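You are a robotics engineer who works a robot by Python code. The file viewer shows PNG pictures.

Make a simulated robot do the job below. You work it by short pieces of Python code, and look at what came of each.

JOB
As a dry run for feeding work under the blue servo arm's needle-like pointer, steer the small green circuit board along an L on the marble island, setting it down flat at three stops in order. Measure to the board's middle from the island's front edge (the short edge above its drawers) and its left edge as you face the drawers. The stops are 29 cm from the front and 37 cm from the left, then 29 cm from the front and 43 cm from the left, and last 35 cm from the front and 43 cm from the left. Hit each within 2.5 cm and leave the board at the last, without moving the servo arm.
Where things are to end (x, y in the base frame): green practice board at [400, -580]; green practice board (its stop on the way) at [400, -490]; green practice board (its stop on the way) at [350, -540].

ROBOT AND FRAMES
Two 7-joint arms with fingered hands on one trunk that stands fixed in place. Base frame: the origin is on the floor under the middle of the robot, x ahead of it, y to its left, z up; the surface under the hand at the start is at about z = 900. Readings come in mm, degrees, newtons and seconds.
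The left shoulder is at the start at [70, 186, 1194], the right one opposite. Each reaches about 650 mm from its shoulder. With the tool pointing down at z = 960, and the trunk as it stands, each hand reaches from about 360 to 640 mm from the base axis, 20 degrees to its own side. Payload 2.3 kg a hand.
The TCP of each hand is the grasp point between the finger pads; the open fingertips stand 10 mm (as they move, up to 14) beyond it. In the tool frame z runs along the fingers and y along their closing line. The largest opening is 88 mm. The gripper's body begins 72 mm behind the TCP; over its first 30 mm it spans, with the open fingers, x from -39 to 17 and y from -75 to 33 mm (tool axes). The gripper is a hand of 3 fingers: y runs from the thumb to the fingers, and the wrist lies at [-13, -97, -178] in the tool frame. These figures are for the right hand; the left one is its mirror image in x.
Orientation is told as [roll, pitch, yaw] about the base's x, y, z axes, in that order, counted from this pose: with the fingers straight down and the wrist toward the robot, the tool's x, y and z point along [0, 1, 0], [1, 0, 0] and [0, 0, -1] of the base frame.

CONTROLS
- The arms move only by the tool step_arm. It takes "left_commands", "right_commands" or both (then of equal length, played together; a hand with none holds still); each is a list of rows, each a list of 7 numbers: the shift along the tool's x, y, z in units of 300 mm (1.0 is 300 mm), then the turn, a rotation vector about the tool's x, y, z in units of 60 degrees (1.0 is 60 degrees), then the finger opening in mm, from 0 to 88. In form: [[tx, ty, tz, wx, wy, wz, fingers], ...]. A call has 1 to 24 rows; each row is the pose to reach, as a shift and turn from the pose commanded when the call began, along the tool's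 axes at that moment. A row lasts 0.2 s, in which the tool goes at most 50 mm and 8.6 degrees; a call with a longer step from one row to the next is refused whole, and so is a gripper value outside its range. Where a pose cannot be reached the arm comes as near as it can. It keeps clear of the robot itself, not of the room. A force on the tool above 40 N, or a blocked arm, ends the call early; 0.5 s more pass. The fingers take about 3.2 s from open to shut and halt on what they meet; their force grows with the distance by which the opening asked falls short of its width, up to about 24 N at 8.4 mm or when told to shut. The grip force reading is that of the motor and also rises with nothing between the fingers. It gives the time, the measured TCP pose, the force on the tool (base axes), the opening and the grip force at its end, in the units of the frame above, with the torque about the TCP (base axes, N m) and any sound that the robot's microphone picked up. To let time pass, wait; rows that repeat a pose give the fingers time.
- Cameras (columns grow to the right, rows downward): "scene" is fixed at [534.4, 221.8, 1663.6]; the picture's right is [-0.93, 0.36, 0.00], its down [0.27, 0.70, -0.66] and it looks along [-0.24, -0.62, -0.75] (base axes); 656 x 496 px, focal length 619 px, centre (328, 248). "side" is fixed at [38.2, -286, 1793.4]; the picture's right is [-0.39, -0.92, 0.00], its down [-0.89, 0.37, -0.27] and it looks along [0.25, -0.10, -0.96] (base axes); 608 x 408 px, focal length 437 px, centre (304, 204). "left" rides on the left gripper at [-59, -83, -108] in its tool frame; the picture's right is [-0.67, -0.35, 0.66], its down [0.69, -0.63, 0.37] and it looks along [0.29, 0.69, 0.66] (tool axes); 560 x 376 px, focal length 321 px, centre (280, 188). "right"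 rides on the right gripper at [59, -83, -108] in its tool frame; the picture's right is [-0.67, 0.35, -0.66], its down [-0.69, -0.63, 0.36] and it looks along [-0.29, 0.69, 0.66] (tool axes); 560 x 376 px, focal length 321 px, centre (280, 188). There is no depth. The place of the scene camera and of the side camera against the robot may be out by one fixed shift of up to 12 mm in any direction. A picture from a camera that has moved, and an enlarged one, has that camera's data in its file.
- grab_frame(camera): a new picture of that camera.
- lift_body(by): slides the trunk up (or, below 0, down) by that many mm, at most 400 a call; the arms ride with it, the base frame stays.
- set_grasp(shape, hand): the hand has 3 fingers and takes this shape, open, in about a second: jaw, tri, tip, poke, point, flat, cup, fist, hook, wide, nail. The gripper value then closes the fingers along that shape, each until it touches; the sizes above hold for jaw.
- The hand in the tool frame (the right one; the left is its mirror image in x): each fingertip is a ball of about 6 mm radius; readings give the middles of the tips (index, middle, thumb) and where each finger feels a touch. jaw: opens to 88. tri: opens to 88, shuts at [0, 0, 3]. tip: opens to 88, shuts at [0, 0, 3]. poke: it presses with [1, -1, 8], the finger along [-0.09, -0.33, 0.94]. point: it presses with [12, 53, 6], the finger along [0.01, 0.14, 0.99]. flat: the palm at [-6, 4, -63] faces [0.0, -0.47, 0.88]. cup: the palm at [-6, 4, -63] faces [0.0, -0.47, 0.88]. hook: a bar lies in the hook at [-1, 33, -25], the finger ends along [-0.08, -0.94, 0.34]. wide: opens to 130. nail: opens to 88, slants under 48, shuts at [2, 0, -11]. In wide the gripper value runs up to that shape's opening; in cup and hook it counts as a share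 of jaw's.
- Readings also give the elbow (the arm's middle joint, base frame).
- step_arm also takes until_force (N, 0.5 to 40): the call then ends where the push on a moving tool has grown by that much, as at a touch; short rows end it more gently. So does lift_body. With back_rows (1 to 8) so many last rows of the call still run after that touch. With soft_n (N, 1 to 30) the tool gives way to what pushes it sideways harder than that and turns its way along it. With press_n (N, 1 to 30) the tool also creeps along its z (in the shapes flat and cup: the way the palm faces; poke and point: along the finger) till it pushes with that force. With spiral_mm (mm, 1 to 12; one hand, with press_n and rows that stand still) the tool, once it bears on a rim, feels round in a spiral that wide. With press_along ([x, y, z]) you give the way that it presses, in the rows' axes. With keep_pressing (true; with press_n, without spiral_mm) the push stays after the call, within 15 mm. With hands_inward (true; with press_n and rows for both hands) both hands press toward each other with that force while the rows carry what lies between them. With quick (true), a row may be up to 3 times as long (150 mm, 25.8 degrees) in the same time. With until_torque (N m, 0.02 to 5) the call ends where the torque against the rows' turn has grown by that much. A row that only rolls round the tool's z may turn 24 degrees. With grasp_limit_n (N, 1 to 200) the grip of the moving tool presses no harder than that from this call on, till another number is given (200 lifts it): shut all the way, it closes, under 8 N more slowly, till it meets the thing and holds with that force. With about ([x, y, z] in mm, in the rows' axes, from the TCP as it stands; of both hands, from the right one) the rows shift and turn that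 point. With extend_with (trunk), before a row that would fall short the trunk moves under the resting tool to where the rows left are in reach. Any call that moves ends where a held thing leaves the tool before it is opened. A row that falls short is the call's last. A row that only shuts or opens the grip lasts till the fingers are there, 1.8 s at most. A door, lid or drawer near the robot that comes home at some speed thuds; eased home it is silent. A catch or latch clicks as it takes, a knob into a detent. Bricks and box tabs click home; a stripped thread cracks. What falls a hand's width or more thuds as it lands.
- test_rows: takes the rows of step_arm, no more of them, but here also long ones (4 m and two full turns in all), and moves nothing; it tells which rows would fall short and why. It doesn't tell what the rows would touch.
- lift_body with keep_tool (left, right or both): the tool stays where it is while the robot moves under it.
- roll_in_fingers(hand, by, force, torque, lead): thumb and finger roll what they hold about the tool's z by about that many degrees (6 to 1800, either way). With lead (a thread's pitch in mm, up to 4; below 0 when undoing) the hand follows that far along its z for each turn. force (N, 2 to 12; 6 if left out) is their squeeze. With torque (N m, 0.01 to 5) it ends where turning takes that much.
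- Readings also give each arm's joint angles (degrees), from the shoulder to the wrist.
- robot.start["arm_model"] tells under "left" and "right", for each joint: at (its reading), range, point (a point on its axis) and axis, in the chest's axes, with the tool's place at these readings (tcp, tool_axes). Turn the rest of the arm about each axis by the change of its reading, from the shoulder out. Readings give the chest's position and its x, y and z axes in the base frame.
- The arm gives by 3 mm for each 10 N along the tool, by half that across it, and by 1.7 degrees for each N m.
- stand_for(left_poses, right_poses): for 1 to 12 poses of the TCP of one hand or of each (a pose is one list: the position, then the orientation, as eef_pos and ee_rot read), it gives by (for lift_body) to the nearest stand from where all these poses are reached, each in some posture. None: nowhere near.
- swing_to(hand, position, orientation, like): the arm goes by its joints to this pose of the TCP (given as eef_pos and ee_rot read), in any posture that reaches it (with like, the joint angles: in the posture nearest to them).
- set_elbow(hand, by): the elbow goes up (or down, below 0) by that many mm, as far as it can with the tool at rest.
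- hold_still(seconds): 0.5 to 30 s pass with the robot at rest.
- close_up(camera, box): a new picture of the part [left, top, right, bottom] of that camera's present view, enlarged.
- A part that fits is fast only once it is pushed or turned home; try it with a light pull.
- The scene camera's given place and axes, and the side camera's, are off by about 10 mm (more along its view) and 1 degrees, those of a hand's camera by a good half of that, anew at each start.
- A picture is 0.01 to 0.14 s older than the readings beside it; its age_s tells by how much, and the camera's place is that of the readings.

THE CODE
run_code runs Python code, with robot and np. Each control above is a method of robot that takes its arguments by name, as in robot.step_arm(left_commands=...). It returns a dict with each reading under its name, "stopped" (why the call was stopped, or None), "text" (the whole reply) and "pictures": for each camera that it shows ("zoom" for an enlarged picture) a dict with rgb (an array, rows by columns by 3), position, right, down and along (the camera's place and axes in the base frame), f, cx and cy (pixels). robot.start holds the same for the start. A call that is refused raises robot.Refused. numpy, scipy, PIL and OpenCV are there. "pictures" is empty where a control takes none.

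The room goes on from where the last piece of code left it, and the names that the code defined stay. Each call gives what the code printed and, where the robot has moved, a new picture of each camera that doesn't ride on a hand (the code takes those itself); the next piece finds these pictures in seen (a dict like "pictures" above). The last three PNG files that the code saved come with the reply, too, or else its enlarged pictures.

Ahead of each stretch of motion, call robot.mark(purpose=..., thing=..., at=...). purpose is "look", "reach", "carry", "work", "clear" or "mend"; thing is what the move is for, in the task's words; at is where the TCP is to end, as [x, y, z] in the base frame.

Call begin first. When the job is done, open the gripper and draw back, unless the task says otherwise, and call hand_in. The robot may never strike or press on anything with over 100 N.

Request:
begin()

```text
The code runs in /workdir/runs/start0.
time_s: 0.0
left_eef_pos: [448.4, -3.9, 1081.9]
left_ee_rot: [0.0, 0.0, 0.0]
left_ft_force: [-0.5, 0.3, 0.1]
left_torque: [0.02, -0.03, 0.02]
left_grip_width: 87.7
left_grip_force: 0.0
left_shape: jaw
left_fingertips: [[-4.9, 49.0, 2.0], [8.7, 50.5, 2.6], [-0.6, -49.8, 0.6]]
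left_joint angles: [137.9, -0.5, 47.1, 94.0, 100.9, 47.0, -93.9]
left_elbow: [235.0, 170.4, 1352.1]
right_eef_pos: [269.5, -345.6, 1073.9]
right_ee_rot: [0.2, 0.0, 0.1]
right_ft_force: [0.5, 0.7, 0.6]
right_torque: [-0.02, 0.01, 0.04]
right_grip_width: 87.6
right_grip_force: 0.0
right_shape: jaw
right_fingertips: [[4.5, 49.4, 2.3], [-8.9, 49.7, 2.7], [0.0, -50.2, 0.6]]
right_joint angles: [148.7, -3.7, -73.6, 136.6, -94.9, 64.5, 51.3]
right_elbow: [191.6, -194.2, 1386.1]
trunk travel left (down, up): [-752.0, 88.0]
chest position: [5.3, -2.6, 1194.4]
chest axes: [[1.0, 0.0, -0.0041], [0.0, 1.0, 0.0019], [0.0041, -0.0019, 1.0]]
at 0 s; pictures: scene, side
```

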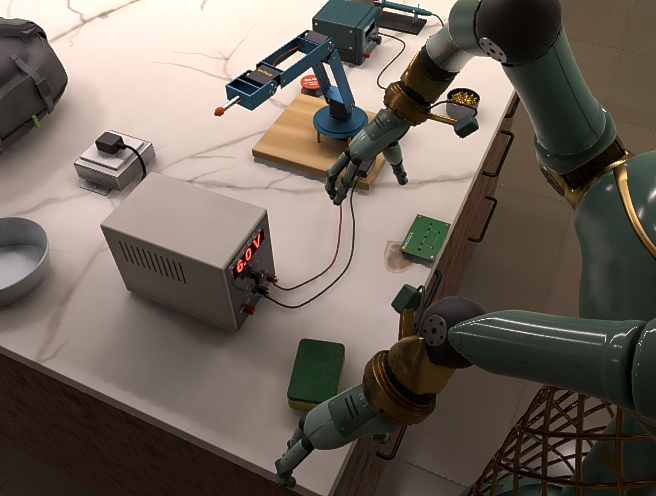

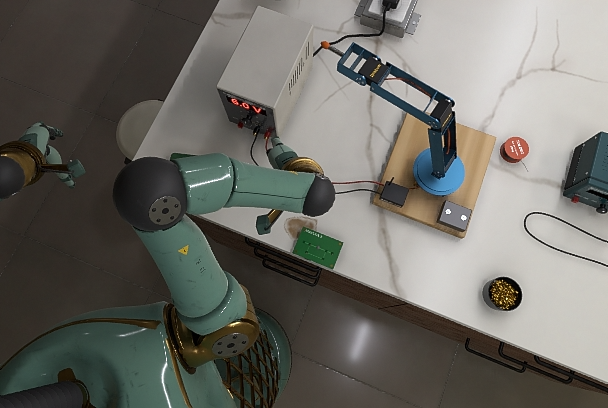

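```python
from PIL import Image
import json
print(robot.start.keys())
P=robot.start['pictures']
for k,v in P.items():
    print(k,{a:(b if a!='rgb' else b.shape) for a,b in v.items()})
print(robot.start['arm_model'])
def save(p,name,s=1):
    im=Image.fromarray(np.asarray(p['rgb']).astype('uint8'))
    if s!=1: im=im.resize((int(im.width*s),int(im.height*s)),Image.LANCZOS)
    im.save(name)
save(P['scene'],'scene0.png',2); save(P['side'],'side0.png',2)
r=robot.grab_frame(camera='right'); R0=r['pictures']['right']; save(R0,'right0.png',2)
print({a:(b if a!='rgb' else b.shape) for a,b in R0.items()})
```

```text
dict_keys(['stopped', 'text', 'time_s', 'left_eef_pos', 'left_ee_rot', 'left_ft_force', 'left_torque', 'left_grip_width', 'left_grip_force', 'left_shape', 'left_fingertips', 'left_joint angles', 'left_elbow', 'right_eef_pos', 'right_ee_rot', 'right_ft_force', 'right_torque', 'right_grip_width', 'right_grip_force', 'right_shape', 'right_fingertips', 'right_joint angles', 'right_elbow', 'trunk travel left (down, up)', 'chest position', 'chest axes', 'pictures', 'arm_model'])
scene {'position': array([ 534.4,  221.8, 1663.6]), 'right': array([-0.9342,  0.3566,  0.    ]), 'down': array([ 0.2668,  0.6988, -0.6637]), 'along': array([-0.2367, -0.62  , -0.748 ]), 'f': 619.2, 'cx': 328.0, 'cy': 248.0, 'age_s': 0.041, 'rgb': (496, 656, 3)}
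right {'position': array([ 186.4, -288.5, 1183.2]), 'right': array([ 0.3484, -0.6704,  0.6551]), 'down': array([-0.6297, -0.6851, -0.3663]), 'along': array([ 0.6943, -0.2849, -0.6608]), 'f': 321.2, 'cx': 280.0, 'cy': 188.0, 'age_s': 0.031, 'rgb': (376, 560, 3)}
left {'position': array([ 365.1,  -63. , 1190.1]), 'right': array([-0.3484, -0.6696, -0.6559]), 'down': array([-0.6308,  0.6851, -0.3643]), 'along': array([ 0.6933,  0.2869, -0.6611]), 'f': 321.2, 'cx': 280.0, 'cy': 188.0, 'age_s': 0.049, 'rgb': (376, 560, 3)}
side {'position': array([  38.2, -286. , 1793.4]), 'right': array([-0.3855, -0.9227,  0.    ]), 'down': array([-0.8888,  0.3713, -0.2685]), 'along': array([ 0.2478, -0.1035, -0.9633]), 'f': 436.8, 'cx': 304.0, 'cy': 204.0, 'age_s': 0.045, 'rgb': (408, 608, 3)}
{'left': {'at': [137.87, -0.45, 47.09, 94.0, 100.87, 47.02, -93.92], 'range': [[-66.0, 170.0], [-23.0, 147.0], [-147.0, 147.0], [2.0, 144.0], [-164.0, 164.0], [-115.0, 115.0], [-172.0, 172.0]], 'point': [[65.1, 134.4, -0.3], [65.1, 188.2, -0.4], [111.0, 187.7, 50.7], [229.5, 169.8, 159.4], [276.4, 119.1, 141.4], [341.8, 14.1, 68.4], [375.2, 14.0, 24.7]], 'axis': [[0.0, -1.0, 0.0019], [-0.7444, 0.0013, 0.6678], [-0.6677, 0.0065, -0.7444], [0.5488, 0.6799, -0.4864], [-0.4551, 0.731, 0.5085], [0.7922, 0.0716, 0.6061], [-0.6078, 0.0019, 0.7941]], 'slides': [False, False, False, False, False, False, False], 'tcp': [440.0, 0.9, -108.7], 'tool_axes': [[-0.0015, 1.0, -0.0035], [1.0, 0.0015, 0.0075], [0.0075, -0.0035, -1.0]]}, 'right': {'at': [148.71, -3.73, -73.6, 136.6, -94.9, 64.46, 51.34], 'range': [[-66.0, 170.0], [-23.0, 147.0], [-147.0, 147.0], [2.0, 144.0], [-164.0, 164.0], [-115.0, 115.0], [-172.0, 172.0]], 'point': [[65.1, -130.0, 0.2], [65.1, -183.7, 0.3], [100.5, -179.1, 59.0], [189.2, -190.5, 193.8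], [189.4, -253.2, 159.7], [162.7, -354.6, 61.6], [196.1, -354.8, 17.9]], 'axis': [[0.0, -1.0, 0.0019], [0.8567, -0.001, -0.5159], [0.5148, 0.0666, 0.8547], [0.8124, 0.2807, -0.5111], [-0.1857, -0.7063, -0.6831], [0.6201, -0.6235, 0.4761], [0.6077, -0.0021, -0.7942]], 'slides': [False, False, False, False, False, False, False], 'tcp': [260.9, -342.4, -115.6], 'tool_axes': [[0.0, 1.0, -0.0026], [1.0, 0.0, 0.0073], [0.0073, -0.0026, -1.0]]}}
{'position': array([ 186.4, -288.5, 1183.2]), 'right': array([ 0.3484, -0.6704,  0.6551]), 'down': array([-0.6297, -0.6851, -0.3663]), 'along': array([ 0.6943, -0.2849, -0.6608]), 'f': 321.2, 'cx': 280.0, 'cy': 188.0, 'age_s': 0.031, 'rgb': (376, 560, 3)}
at 0 s; pictures: scene0.png, side0.png, right0.png
```

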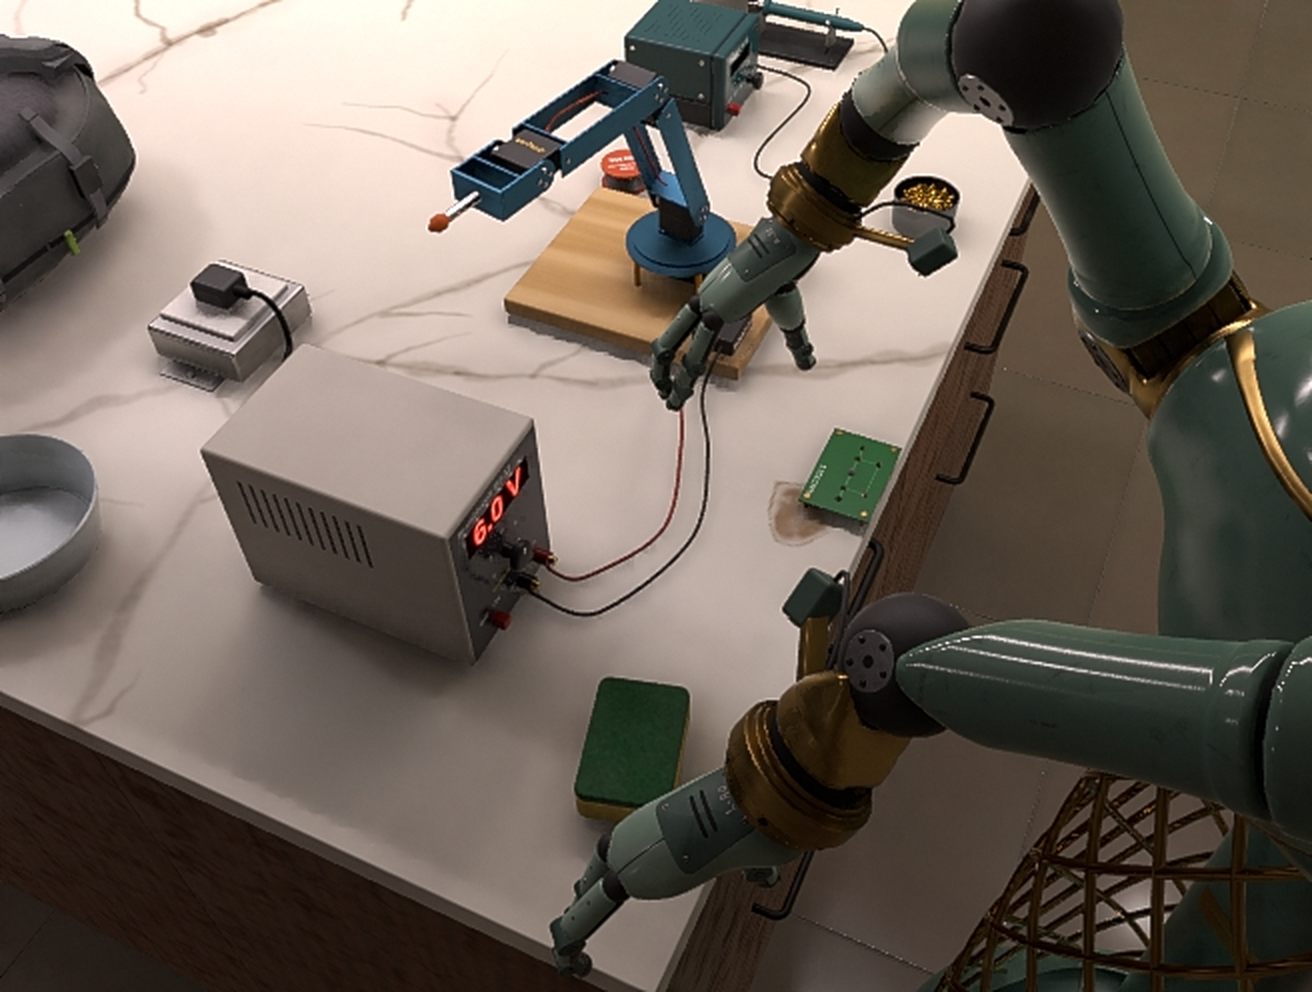

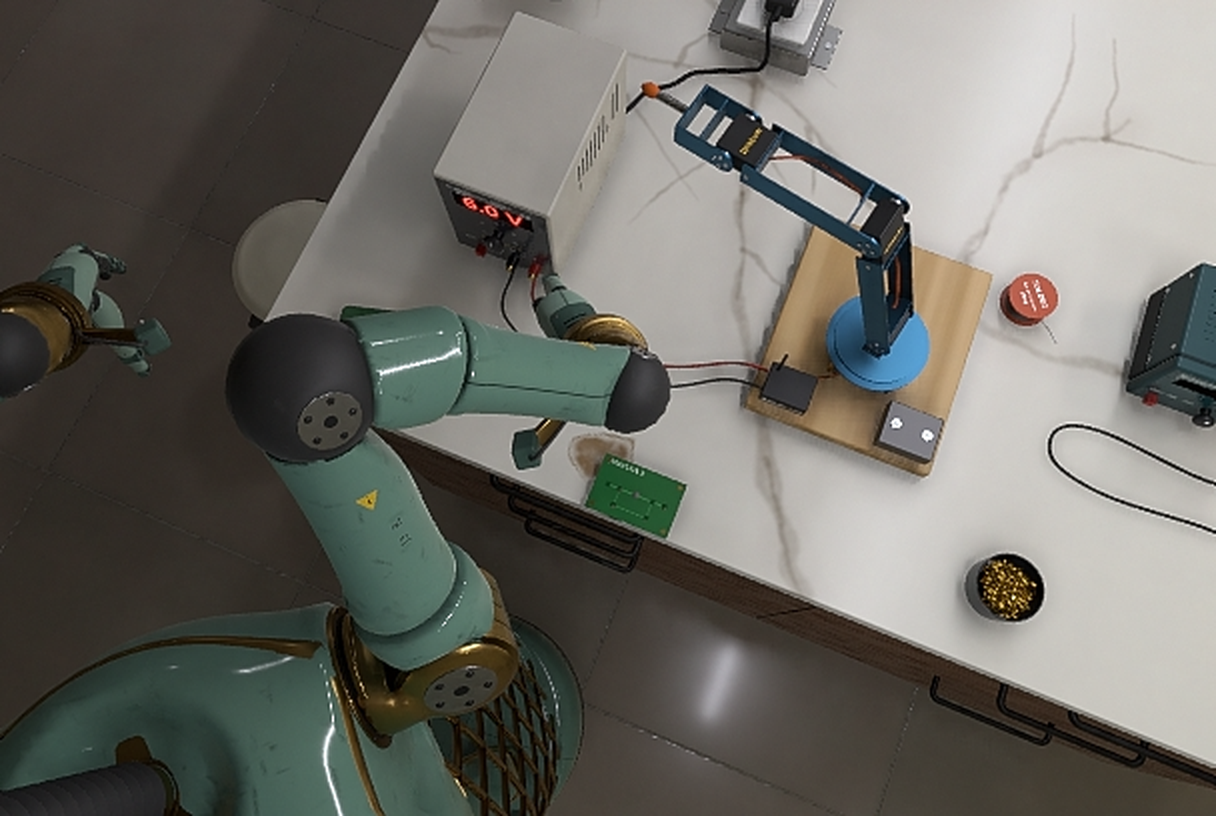

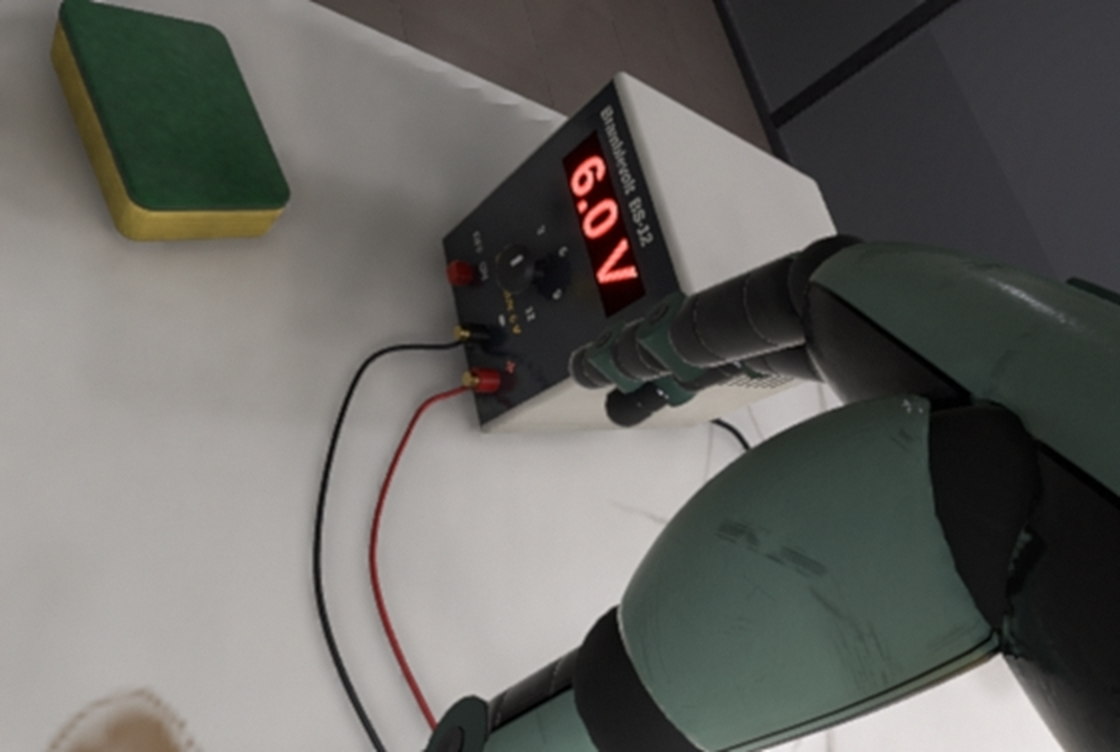

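```python
Z={}
def zoom(cam,box,name):
    r=robot.close_up(camera=cam,box=box); p=r['pictures']['zoom']; Z[name]=p; save(p,name+'.png'); print(name,p['rgb'].shape,p['f'],p['cx'],p['cy']); return p
zoom('scene',[380,200,470,280],'sc_b')
zoom('side',[280,212,355,277],'si_b')
def ray(p,u,v):
    d=np.array(p['along'])+np.array(p['right'])*(u-p['cx'])/p['f']+np.array(p['down'])*(v-p['cy'])/p['f']
    return np.array(p['position'],float),d/np.linalg.norm(d)
def onz(p,u,v,z):
    o,d=ray(p,u,v); return o+d*(z-o[2])/d[2]
def proj(p,X):
    d=np.array(X,float)-p['position']; zz=d@p['along']
    return np.array([p['cx']+p['f']*(d@p['right'])/zz,p['cy']+p['f']*(d@p['down'])/zz])
def tri(*obs):
    A=np.zeros((3,3));b=np.zeros(3);rs=[]
    for p,u,v in obs:
        o,d=ray(p,u,v);M=np.eye(3)-np.outer(d,d);A+=M;b+=M@o;rs.append((o,M))
    X=np.linalg.solve(A,b)
    return X.round(1),[round(float(np.linalg.norm(M@(X-o))),1) for o,M in rs]
```

```text
sc_b (496, 656, 3) 3838.9 -273.4 297.6
si_b (408, 608, 3) 2741.6 219.3 -50.2
at 0 s; pictures: sc_b.png, si_b.png
```

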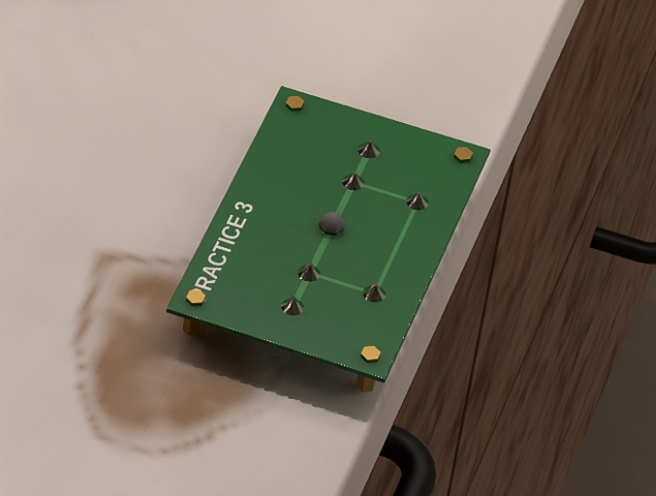

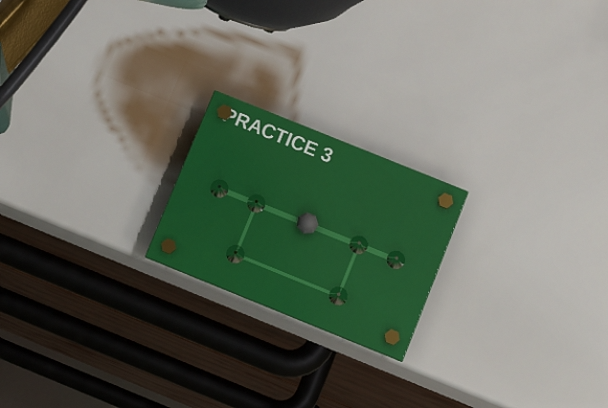

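```python
sc=Z['sc_b'];si=Z['si_b']
S=P['scene'];D=P['side']
cs={'A':((167,310),(215,91)),'B':((282,86),(468,192)),'C':((490,150),(402,361)),'D':((385,378),(146,257)),'mid':((331,222),(308,223))}
for k,(a,b) in cs.items():
    print(k,tri((sc,*a),(si,*b)),onz(sc,*a,912).round(1),onz(si,*b,912).round(1))
print('foot',onz(sc,367,390,900),onz(sc,191,333,900))
# edges
print('front edge side',[onz(D,u/2,v/2,900).round(0) for u,v in [(400,430),(670,541),(1216,762)]])
print('left edge side',[onz(D,u/2,v/2,900).round(0) for u,v in [(440,0),(270,315)]])
print('front edge scene',[onz(S,u/2,v/2,900).round(0) for u,v in [(1025,180),(860,530),(660,975)]])
print('left edge scene',[onz(S,u/2,v/2,900).round(0) for u,v in [(0,690),(550,930)]])
print('tip',tri((S,438/2,222/2),(D,650/2,90/2)))
print('psu top',tri((S,202/2,450/2),(D,518/2,13/2)),tri((S,305/2,343/2),(D,627/2,52/2)),tri((S,531/2,419/2),(D,549/2,218/2)),tri((S,447/2,539/2),(D,435/2,175/2)))
print('wood',tri((S,504/2,301/2),(D,815/2,226/2)),tri((S,739/2,366/2),(D,747/2,399/2)),tri((S,599/2,188/2),(D,993/2,274/2)))
from PIL import ImageDraw
for nm,p in (('scene',S),('side',D)):
    im=Image.fromarray(p['rgb']).resize((p['rgb'].shape[1]*2,p['rgb'].shape[0]*2),Image.LANCZOS);d=ImageDraw.Draw(im)
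    for t,X in (('e',(400,-580,900)),('b',(400,-490,900)),('c',(350,-540,900))):
        u,v=proj(p,X)*2; d.ellipse([u-4,v-4,u+4,v+4],outline='red');d.text((u+5,v),t,fill='red')
    im.save(nm+'_m.png')
```

```text
A (array([ 207.6, -350.5,  932.7]), [12.2, 12.2]) [ 190.7 -356.2  912. ] [ 221.  -360.8  912. ]
B (array([ 145.8, -411.2,  934.4]), [12.8, 12.8]) [ 126.  -419.4  912. ] [ 158.1 -423.9  912. ]
C (array([ 105.1, -370.5,  933.7]), [12.8, 12.8]) [  84.2 -377.4  912. ] [ 116.2 -382.   912. ]
D (array([ 166.7, -309.7,  932.9]), [12.1, 12.1]) [ 148.4 -315.   912. ] [ 178.8 -319.   912. ]
mid (array([ 156.4, -360.8,  935.3]), [12.3, 12.3]) [ 136.5 -368.9  912. ] [ 168.9 -371.8  912. ]
foot [ 148.46921635 -321.6260148   900.        ] [ 182.78290796 -355.78792495  900.        ]
front edge side [array([ 330., -170.,  900.]), array([ 114., -386.,  900.]), array([-279., -782.,  900.])]
left edge side [array([ 824., -392.,  900.]), array([508., -81., 900.])]
front edge scene [array([-235., -691.,  900.]), array([ 152., -318.,  900.]), array([431., -43., 900.])]
left edge scene [array([ 803., -405.,  900.]), array([485., -94., 900.])]
tip (array([ 430.3, -485. , 1164.9]), [9.3, 9.3])
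psu top (array([ 621.1, -431.5, 1066.8]), [10.8, 10.8]) (array([ 536.8, -511.5, 1069.7]), [10.8, 10.8]) (array([ 405.3, -378.1, 1066.6]), [8.9, 8.9]) (array([ 486.6, -296.2, 1065.9]), [9.9, 9.9])
wood (array([ 353.6, -656.5,  939.9]), [6.9, 6.9]) (array([ 198.3, -497.7,  949.7]), [15.6, 15.6]) (array([ 222.3, -791.5,  948.9]), [15.8, 15.8])
at 0 s; pictures: scene_m.png, side_m.png
```

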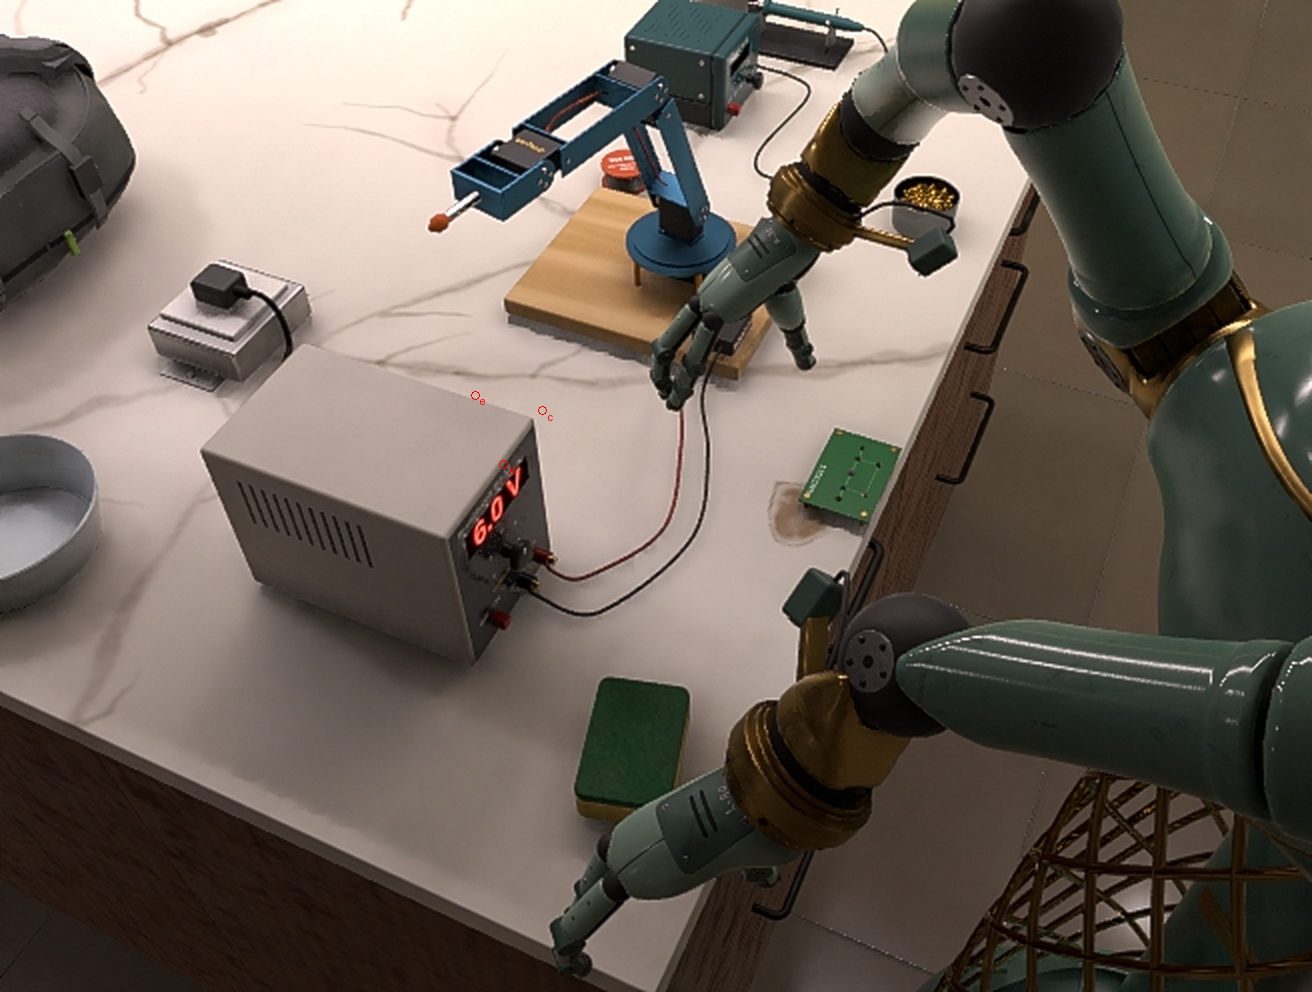

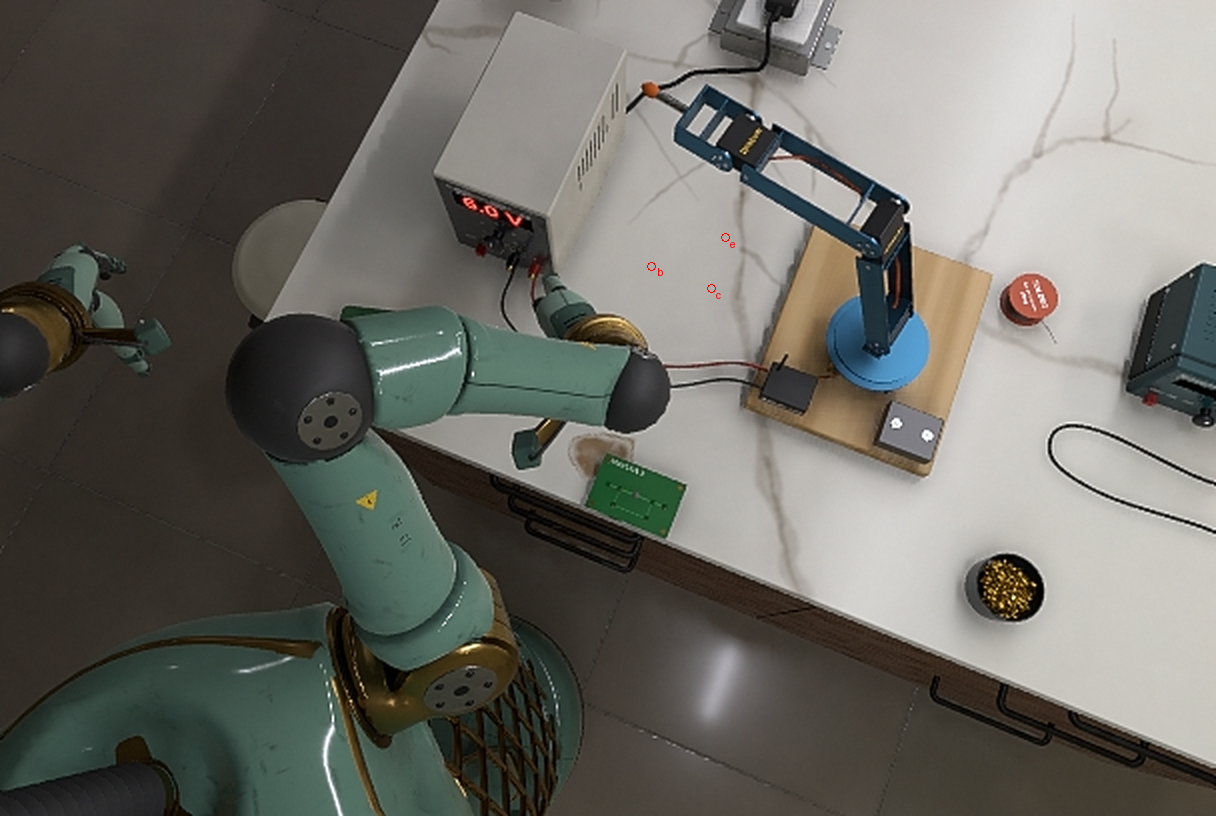

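```python
from scipy.spatial.transform import Rotation as Ro
R0m=np.array([[0,1,0],[1,0,0],[0,0,-1.]]).T
def Rtool(rpy): return Ro.from_euler('xyz',rpy,degrees=True).as_matrix()@R0m
st=robot.start
tips={h:np.array(st[h+'_eef_pos'])+np.array(st[h+'_fingertips'])@Rtool(st[h+'_ee_rot']).T for h in('left','right')}
print(tips)
def mark(name,pts,s=2,rad=None):
    p=Z[name]
    im=Image.fromarray(p['rgb']).resize((p['rgb'].shape[1]*s,p['rgb'].shape[0]*s),Image.LANCZOS);d=ImageDraw.Draw(im)
    for i,X in enumerate(pts):
        u,v=proj(p,X)*s; r=(rad[i] if rad else 6)*p['f']/((np.array(X)-p['position'])@p['along'])*s
        d.ellipse([u-r,v-r,u+r,v+r],outline='red');d.text((u+r,v),str(i),fill='red'); print(name,i,round(u),round(v))
    im.save(name+'.png')
zoom('scene',[315,140,415,215],'sc_r');mark('sc_r',tips['right'])
zoom('scene',[265,405,400,496],'sc_l');mark('sc_l',tips['left'])
zoom('side',[10,115,110,195],'si_l');mark('si_l',tips['left'])
```

```text
{'left': array([[ 497.4,   -8.8, 1079.9],
       [ 498.9,    4.8, 1079.3],
       [ 398.6,   -4.5, 1081.3]]), 'right': array([[ 318.89205682, -341.00578656, 1071.61572194],
       [ 319.21544118, -354.40376466, 1071.16894965],
       [ 219.3000728 , -345.6855211 , 1073.30000366]])}
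sc_r (496, 656, 3) 4061.8 85.3 710.5
sc_r 0 177 863
sc_r 1 128 783
sc_r 2 1032 589
sc_l (496, 656, 3) 3008.8 306.1 -709.1
sc_l 0 125 795
sc_l 1 153 934
sc_l 2 1069 483
si_l (408, 608, 3) 2227.5 1548.4 453.9
si_l 0 601 252
si_l 1 523 274
si_l 2 716 761
at 0 s; pictures: sc_r.png, sc_l.png, si_l.png
```

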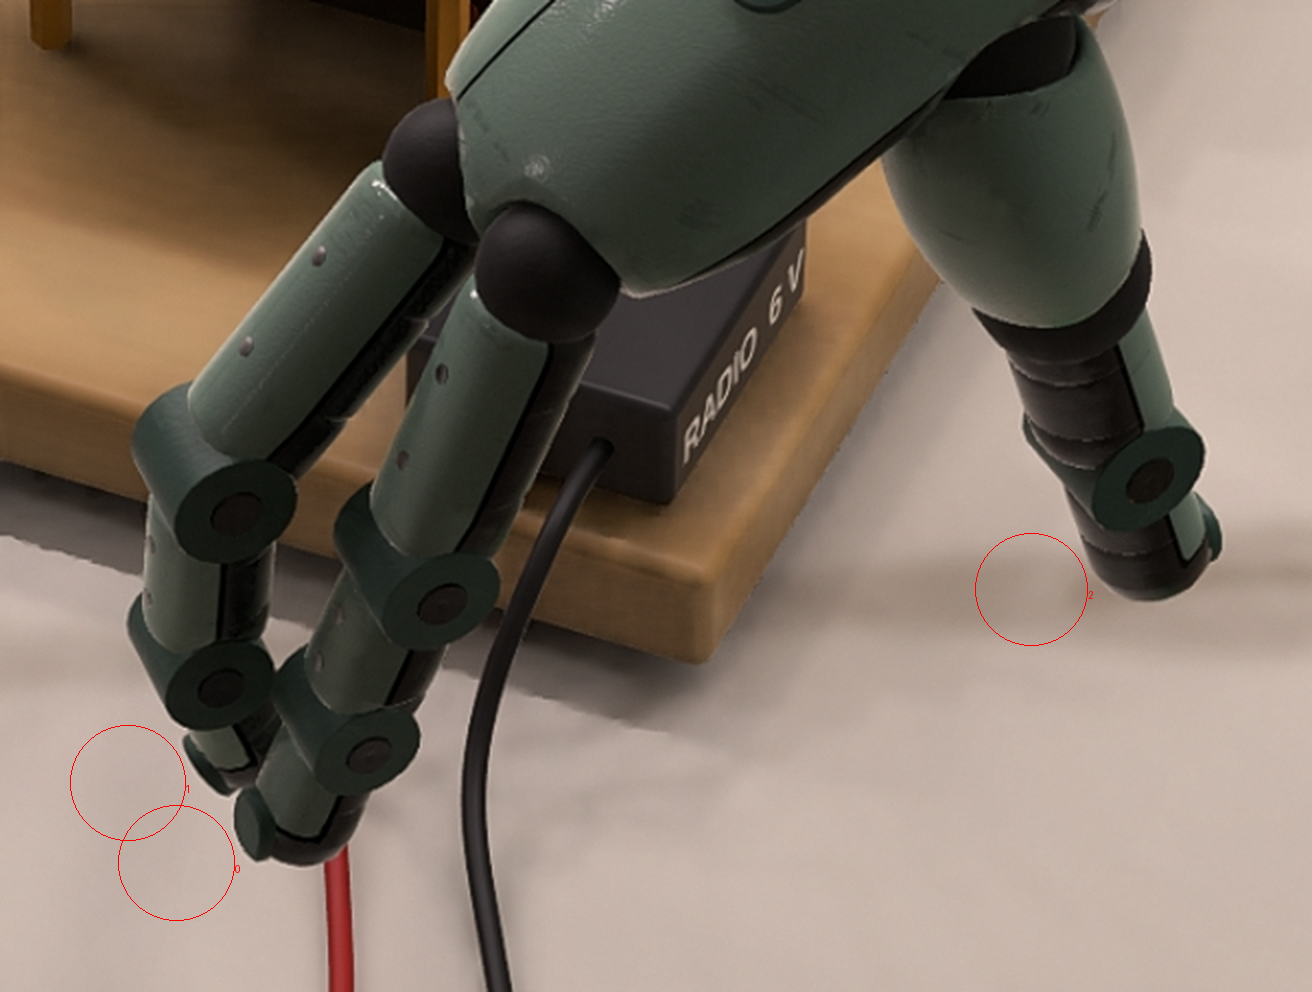

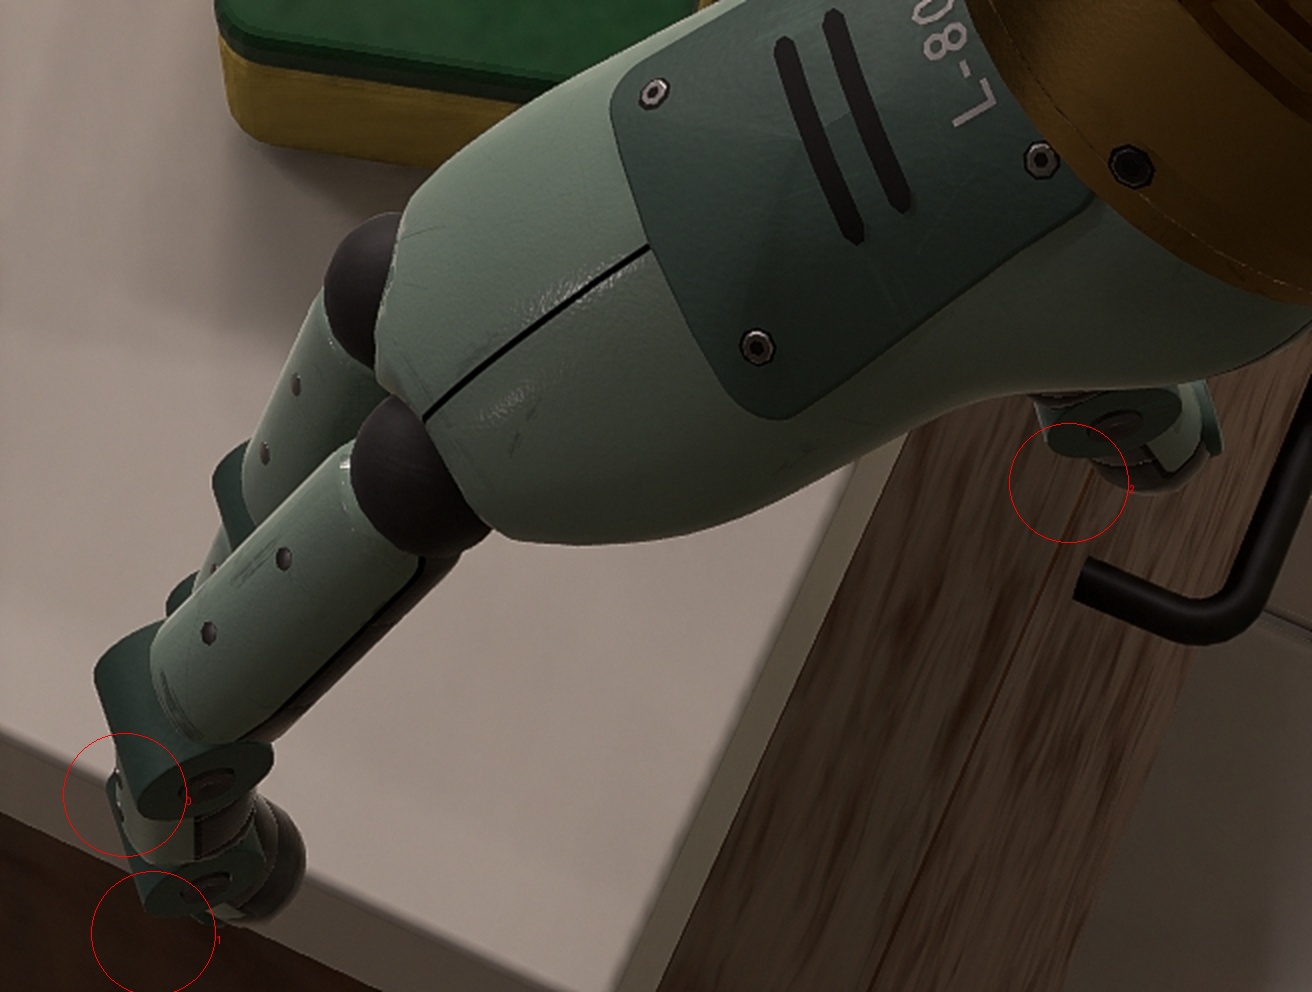

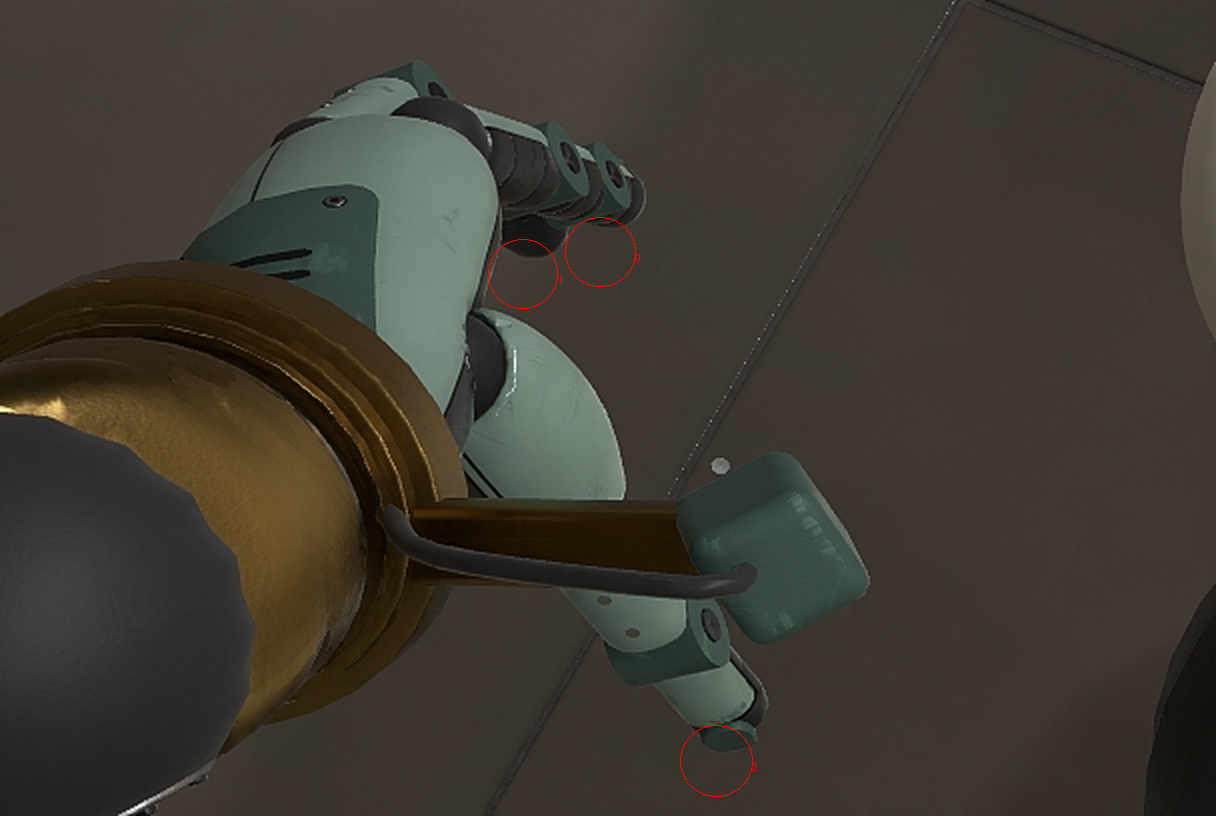

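```python
zoom('scene',[205,20,400,195],'sc_a');mark('sc_a',[])
zoom('side',[305,25,500,245],'si_a');mark('si_a',[])
r=robot.grab_frame(camera='left'); L0=r['pictures']['left']; save(L0,'left0.png',2)
```

```text
sc_a (496, 656, 3) 1754.9 400.3 646.2
si_a (408, 608, 3) 810.0 121.3 332.0
at 0 s; pictures: sc_a.png, si_a.png, left0.png
```

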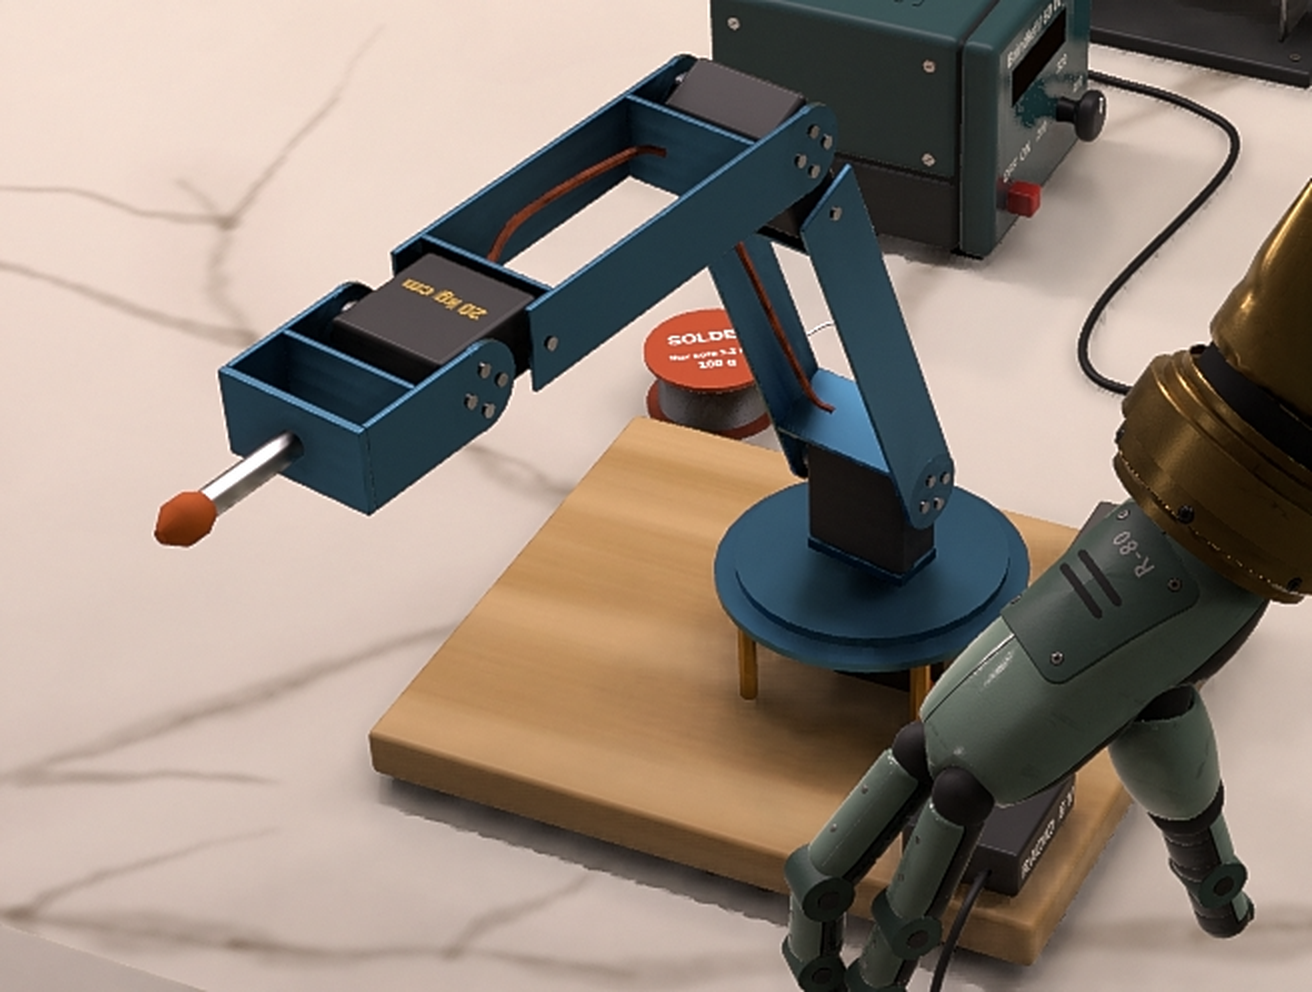

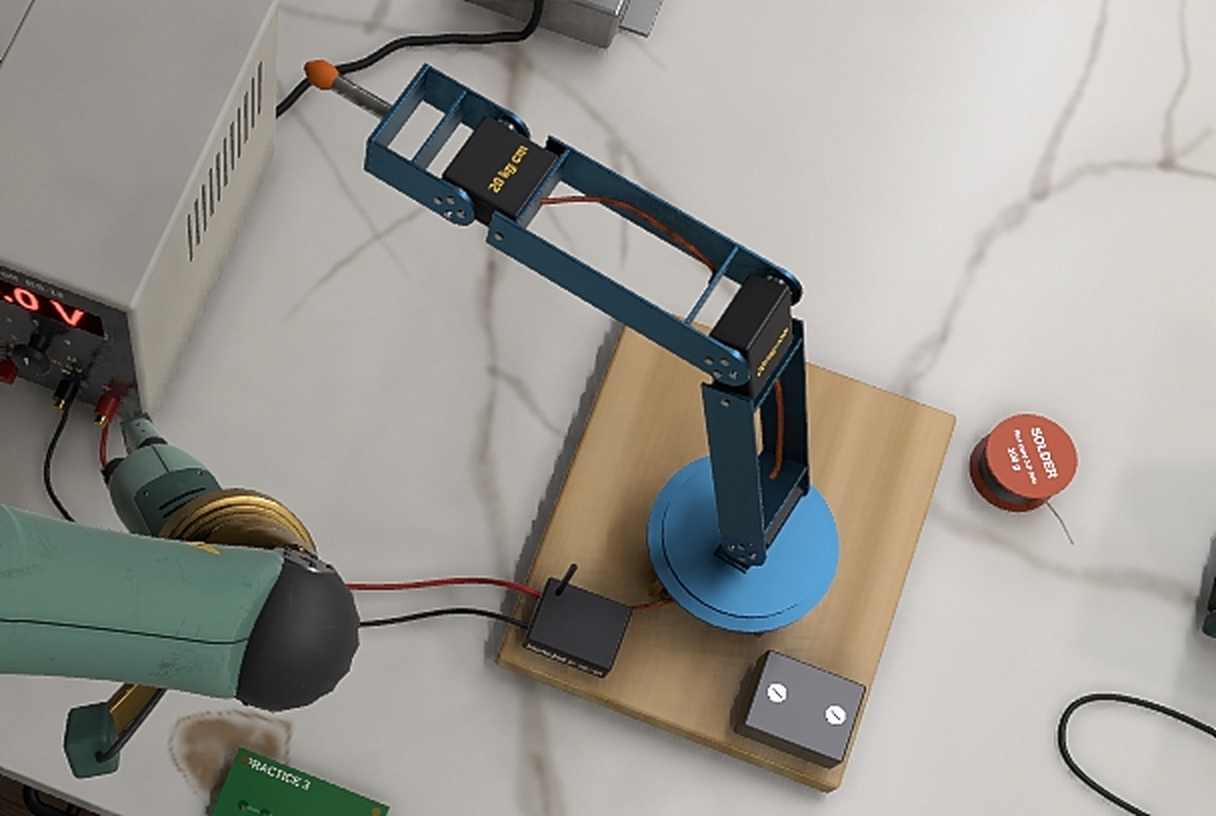

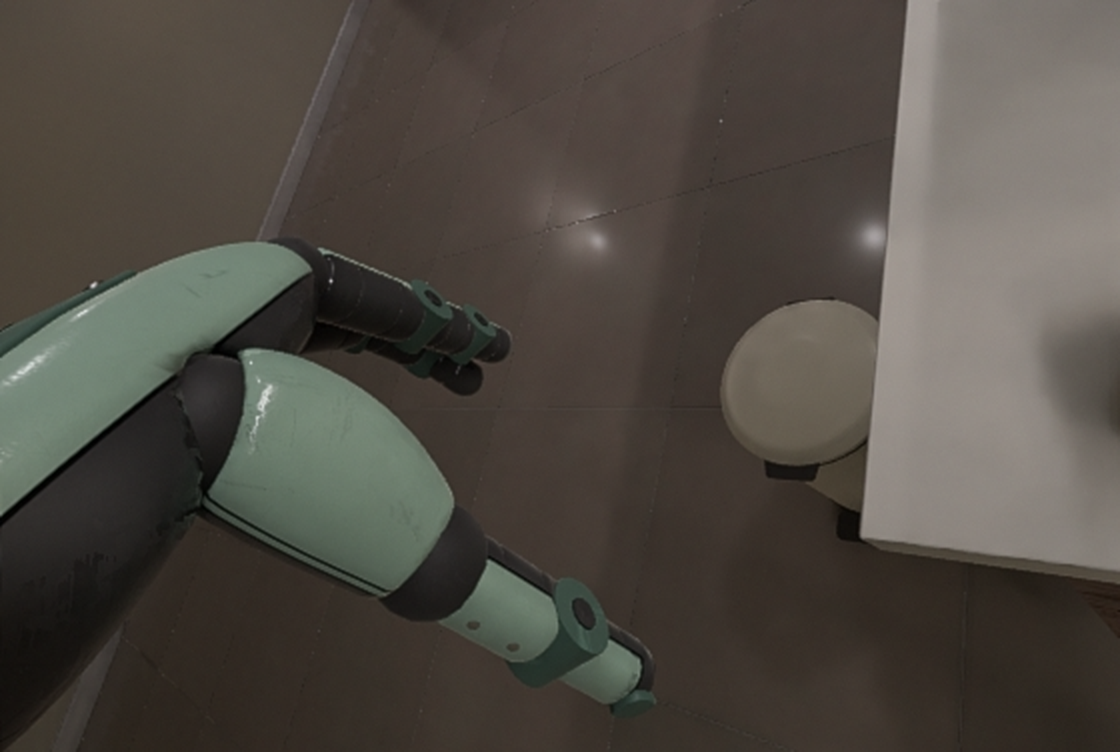

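```python
from scipy.optimize import least_squares
Z['S']=S;Z['D']=D;Z['R0']=R0;Z['L0']=L0
camof=lambda n:{'S':'scene','D':'side'}.get(n) or ('scene' if n.startswith('sc') else 'side' if n.startswith('si') else 'right' if n.startswith('R') else 'left')
CAMS=['scene','side','right','left']
def corr(n,c):
    p=Z[n];k=CAMS.index(camof(n));q=c[6*k:6*k+6]
    A=np.array([p['right'],p['down'],p['along']]).T
    B=A@Ro.from_rotvec(np.radians(q[3:])).as_matrix()
    return dict(position=p['position']+A@q[:3],right=B[:,0],down=B[:,1],along=B[:,2],f=p['f'],cx=p['cx'],cy=p['cy'],rgb=p['rgb'])
h=lambda n,u,v,s=1.0:(n,u/2,v/2,s)   # 2x px; s = sigma in mm
o1=lambda n,u,v,s=0.5:(n,u,v,s)
known=[(tips['right'][0],[h('sc_r',302,808),h('R0',592,366)]),(tips['right'][1],[h('sc_r',246,738),h('R0',627,406)]),(tips['right'][2],[h('sc_r',1150,542)]),
(tips['left'][0],[h('si_l',612,193),h('L0',492,343)]),(tips['left'][1],[h('si_l',535,222),h('sc_l',246,865),h('L0',464,377)]),(tips['left'][2],[h('si_l',732,702),h('sc_l',1148,435),h('L0',622,670)])]
ties={k:[o1('sc_b',*a),o1('si_b',*b)] for k,(a,b) in cs.items() if k!='mid'}
for k,a,b in [('tip',(187,519),(321,74)),('wb_tn',(362,430),(368,141)),('wb_tf',(220,372),(427,66)),('wb_bn',(370,513),(365,170)),('fa_s',(552,344),(499,236)),('fa_b',(534,391),(487,241)),('ua_s',(836,213),(725,402)),('el',(814,152),(721,366)),('wr',(486,390),(450,206)),('sh',(934,493),(742,551)),('wood_fr',(637,418),(955,416)),('wood_nl',(1035,930),(499,658)),('T_v1',(228,222),(1168,164)),('solder',(706,349),(1032,457)),('T_v2',(455,952),(492,370))]:
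    s=2.5 if k[0]=='T' else 1
    ties[k]=[h('sc_a',*a,s),h('si_a',*b,s)]
ties['psu_fl']=[h('S',202,450,1.5),h('D',518,13,1.5),h('R0',816,181,1.5)]
ties['psu_fr']=[h('S',305,343,1.5),h('D',627,52,1.5)]
ties['psu_nr']=[h('S',531,419,1.5),h('D',549,218,1.5)]
ties['psu_nl']=[h('S',447,539,1.5),h('D',435,175,1.5),h('R0',619,73,1.5)]
ties['psu_nlb']=[h('S',473,663,1.5),h('R0',443,241,1.5)]
ties['T_corner']=[h('S',657,977,4),h('L0',872,540,3)]
def BA(zprior=(900,3),verbose=True):
    names=list(ties)
    X0=[tri(*[(Z[n],u,v) for n,u,v,s in ties[k]])[0] for k in names]
    sig=np.array([10,10,14,1,1,1]*2+[4,4,5,.6,.6,.6]*2)
    def res(x):
        c=x[:24];zt=x[24];Xs=x[25:].reshape(-1,3);cc={}
        r=list(c/sig)+[(zt-zprior[0])/zprior[1]]
        def ob(X,obs):
            for n,u,v,s in obs:
                if n not in cc: cc[n]=corr(n,c)
                p=cc[n];dep=(X-p['position'])@p['along']
                r.extend((proj(p,X)-[u,v])*dep/p['f']/s)
        for X,obs in known: ob(X,obs)
        for k,X in zip(names,Xs):
            ob(X,ties[k])
            if k.startswith('T_'): r.append((X[2]-zt)/.5)
        zb=[Xs[names.index(k)][2] for k in 'ABCD']
        r.extend((np.array(zb)-np.mean(zb))/.3); r.append((np.mean(zb)-zt-11.6)/2)
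        zp=[Xs[names.index(k)][2] for k in ('psu_fl','psu_fr','psu_nr','psu_nl')]
        r.extend((np.array(zp)-np.mean(zp))/.5)
        r.append((Xs[names.index('wood_fr')][2]-Xs[names.index('wood_nl')][2])/.5)
        return np.array(r)
    s=least_squares(res,np.r_[np.zeros(24),900,np.ravel(X0)],loss='soft_l1')
    pts=dict(zip(names,s.x[25:].reshape(-1,3)))
    if verbose:
        print('cost',s.cost,'max',np.abs(s.fun).max(),'zt',s.x[24]);print(s.x[:24].reshape(4,6).round(2))
    return s.x[:24],pts
C,pts=BA()
def fl(X): return np.array([(X[0]-X[1]-482)/2**.5,(426-X[0]-X[1])/2**.5,X[2]])
for k,X in pts.items(): print(k,X.round(1),fl(X).round(0))
Sc,Dc=corr('S',C),corr('D',C)
print('front edge side',[fl(onz(Dc,u/2,v/2,900)).round(0) for u,v in [(400,430),(670,541),(1216,762)]])
print('left edge side',[fl(onz(Dc,u/2,v/2,900)).round(0) for u,v in [(440,0),(270,315)]])
print('front edge scene',[fl(onz(Sc,u/2,v/2,900)).round(0) for u,v in [(1025,180),(860,530),(660,975)]])
print('left edge scene',[fl(onz(Sc,u/2,v/2,900)).round(0) for u,v in [(0,690),(550,930)]])
```

```text
cost 14.53214143901318 max 3.7727525707725533 zt 902.211833154419
[[ 1.870e+00  3.690e+00 -3.120e+00 -1.100e-01 -9.800e-01  2.000e-02]
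 [ 3.850e+00  4.020e+00 -1.450e+00 -6.000e-01 -3.500e-01  2.600e-01]
 [-9.000e-02 -4.620e+00  1.886e+01 -6.000e-02  5.000e-02  9.000e-02]
 [ 7.430e+00  2.610e+00 -9.030e+00 -1.000e-01  6.900e-01  1.000e-02]]
A [ 208.7 -353.4  914.1] [ 57. 404. 914.]
B [ 145.7 -416.1  914.1] [ 56. 492. 914.]
C [ 104.1 -374.4  914.1] [ -2. 492. 914.]
D [ 166.8 -312.   914.2] [ -2. 404. 914.]
tip [ 436.  -491.4 1149.5] [ 315.  340. 1149.]
wb_tn [ 389.4 -493.3 1161.8] [ 283.  375. 1162.]
wb_tf [ 415.3 -534.  1159.2] [ 330.  385. 1159.]
wb_bn [ 390.  -493.9 1137.1] [ 284.  375. 1137.]
fa_s [ 330.  -531.2 1148.8] [ 268.  443. 1149.]
fa_b [ 335.8 -530.  1136.6] [ 271.  439. 1137.]
ua_s [ 226.9 -597.4 1125.7] [ 242.  563. 1126.]
el [ 235.4 -592.4 1149.5] [ 245.  554. 1149.]
wr [ 352.  -517.4 1149. ] [ 274.  418. 1149.]
sh [ 185.  -624.1 1002.8] [ 231.  612. 1003.]
wood_fr [ 225.8 -809.1  922.7] [391. 714. 923.]
wood_nl [ 197.3 -505.3  922.7] [156. 519. 923.]
T_v1 [  326.5 -1024.7   902.2] [615. 795. 902.]
solder [ 187.7 -838.2  923.2] [385. 761. 923.]
T_v2 [ 363.8 -582.4  902.2] [328. 456. 902.]
psu_fl [ 631.  -435.6 1051.1] [ 413.  163. 1051.]
psu_fr [ 546.  -518.9 1051.2] [ 412.  282. 1051.]
psu_nr [ 410.2 -381.4 1051.1] [ 219.  281. 1051.]
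psu_nl [ 492.7 -297.6 1051.1] [ 218.  163. 1051.]
psu_nlb [ 492.8 -298.9  905.7] [219. 164. 906.]
T_corner [448.1 -36.1 902.2] [  2.  10. 902.]
front edge side [array([  0., 191., 900.]), array([ -1., 497., 900.]), array([-1.000e+00,  1.053e+03,  9.000e+02])]
left edge side [array([503.,   4., 900.]), array([ 64.,   3., 900.])]
front edge scene [array([ -1., 935., 900.]), array([  4., 405., 900.]), array([  2.,  17., 900.])]
left edge scene [array([526.,   5., 900.]), array([ 76.,  14., 900.])]
at 0 s; pictures: none, as the robot has not moved
```

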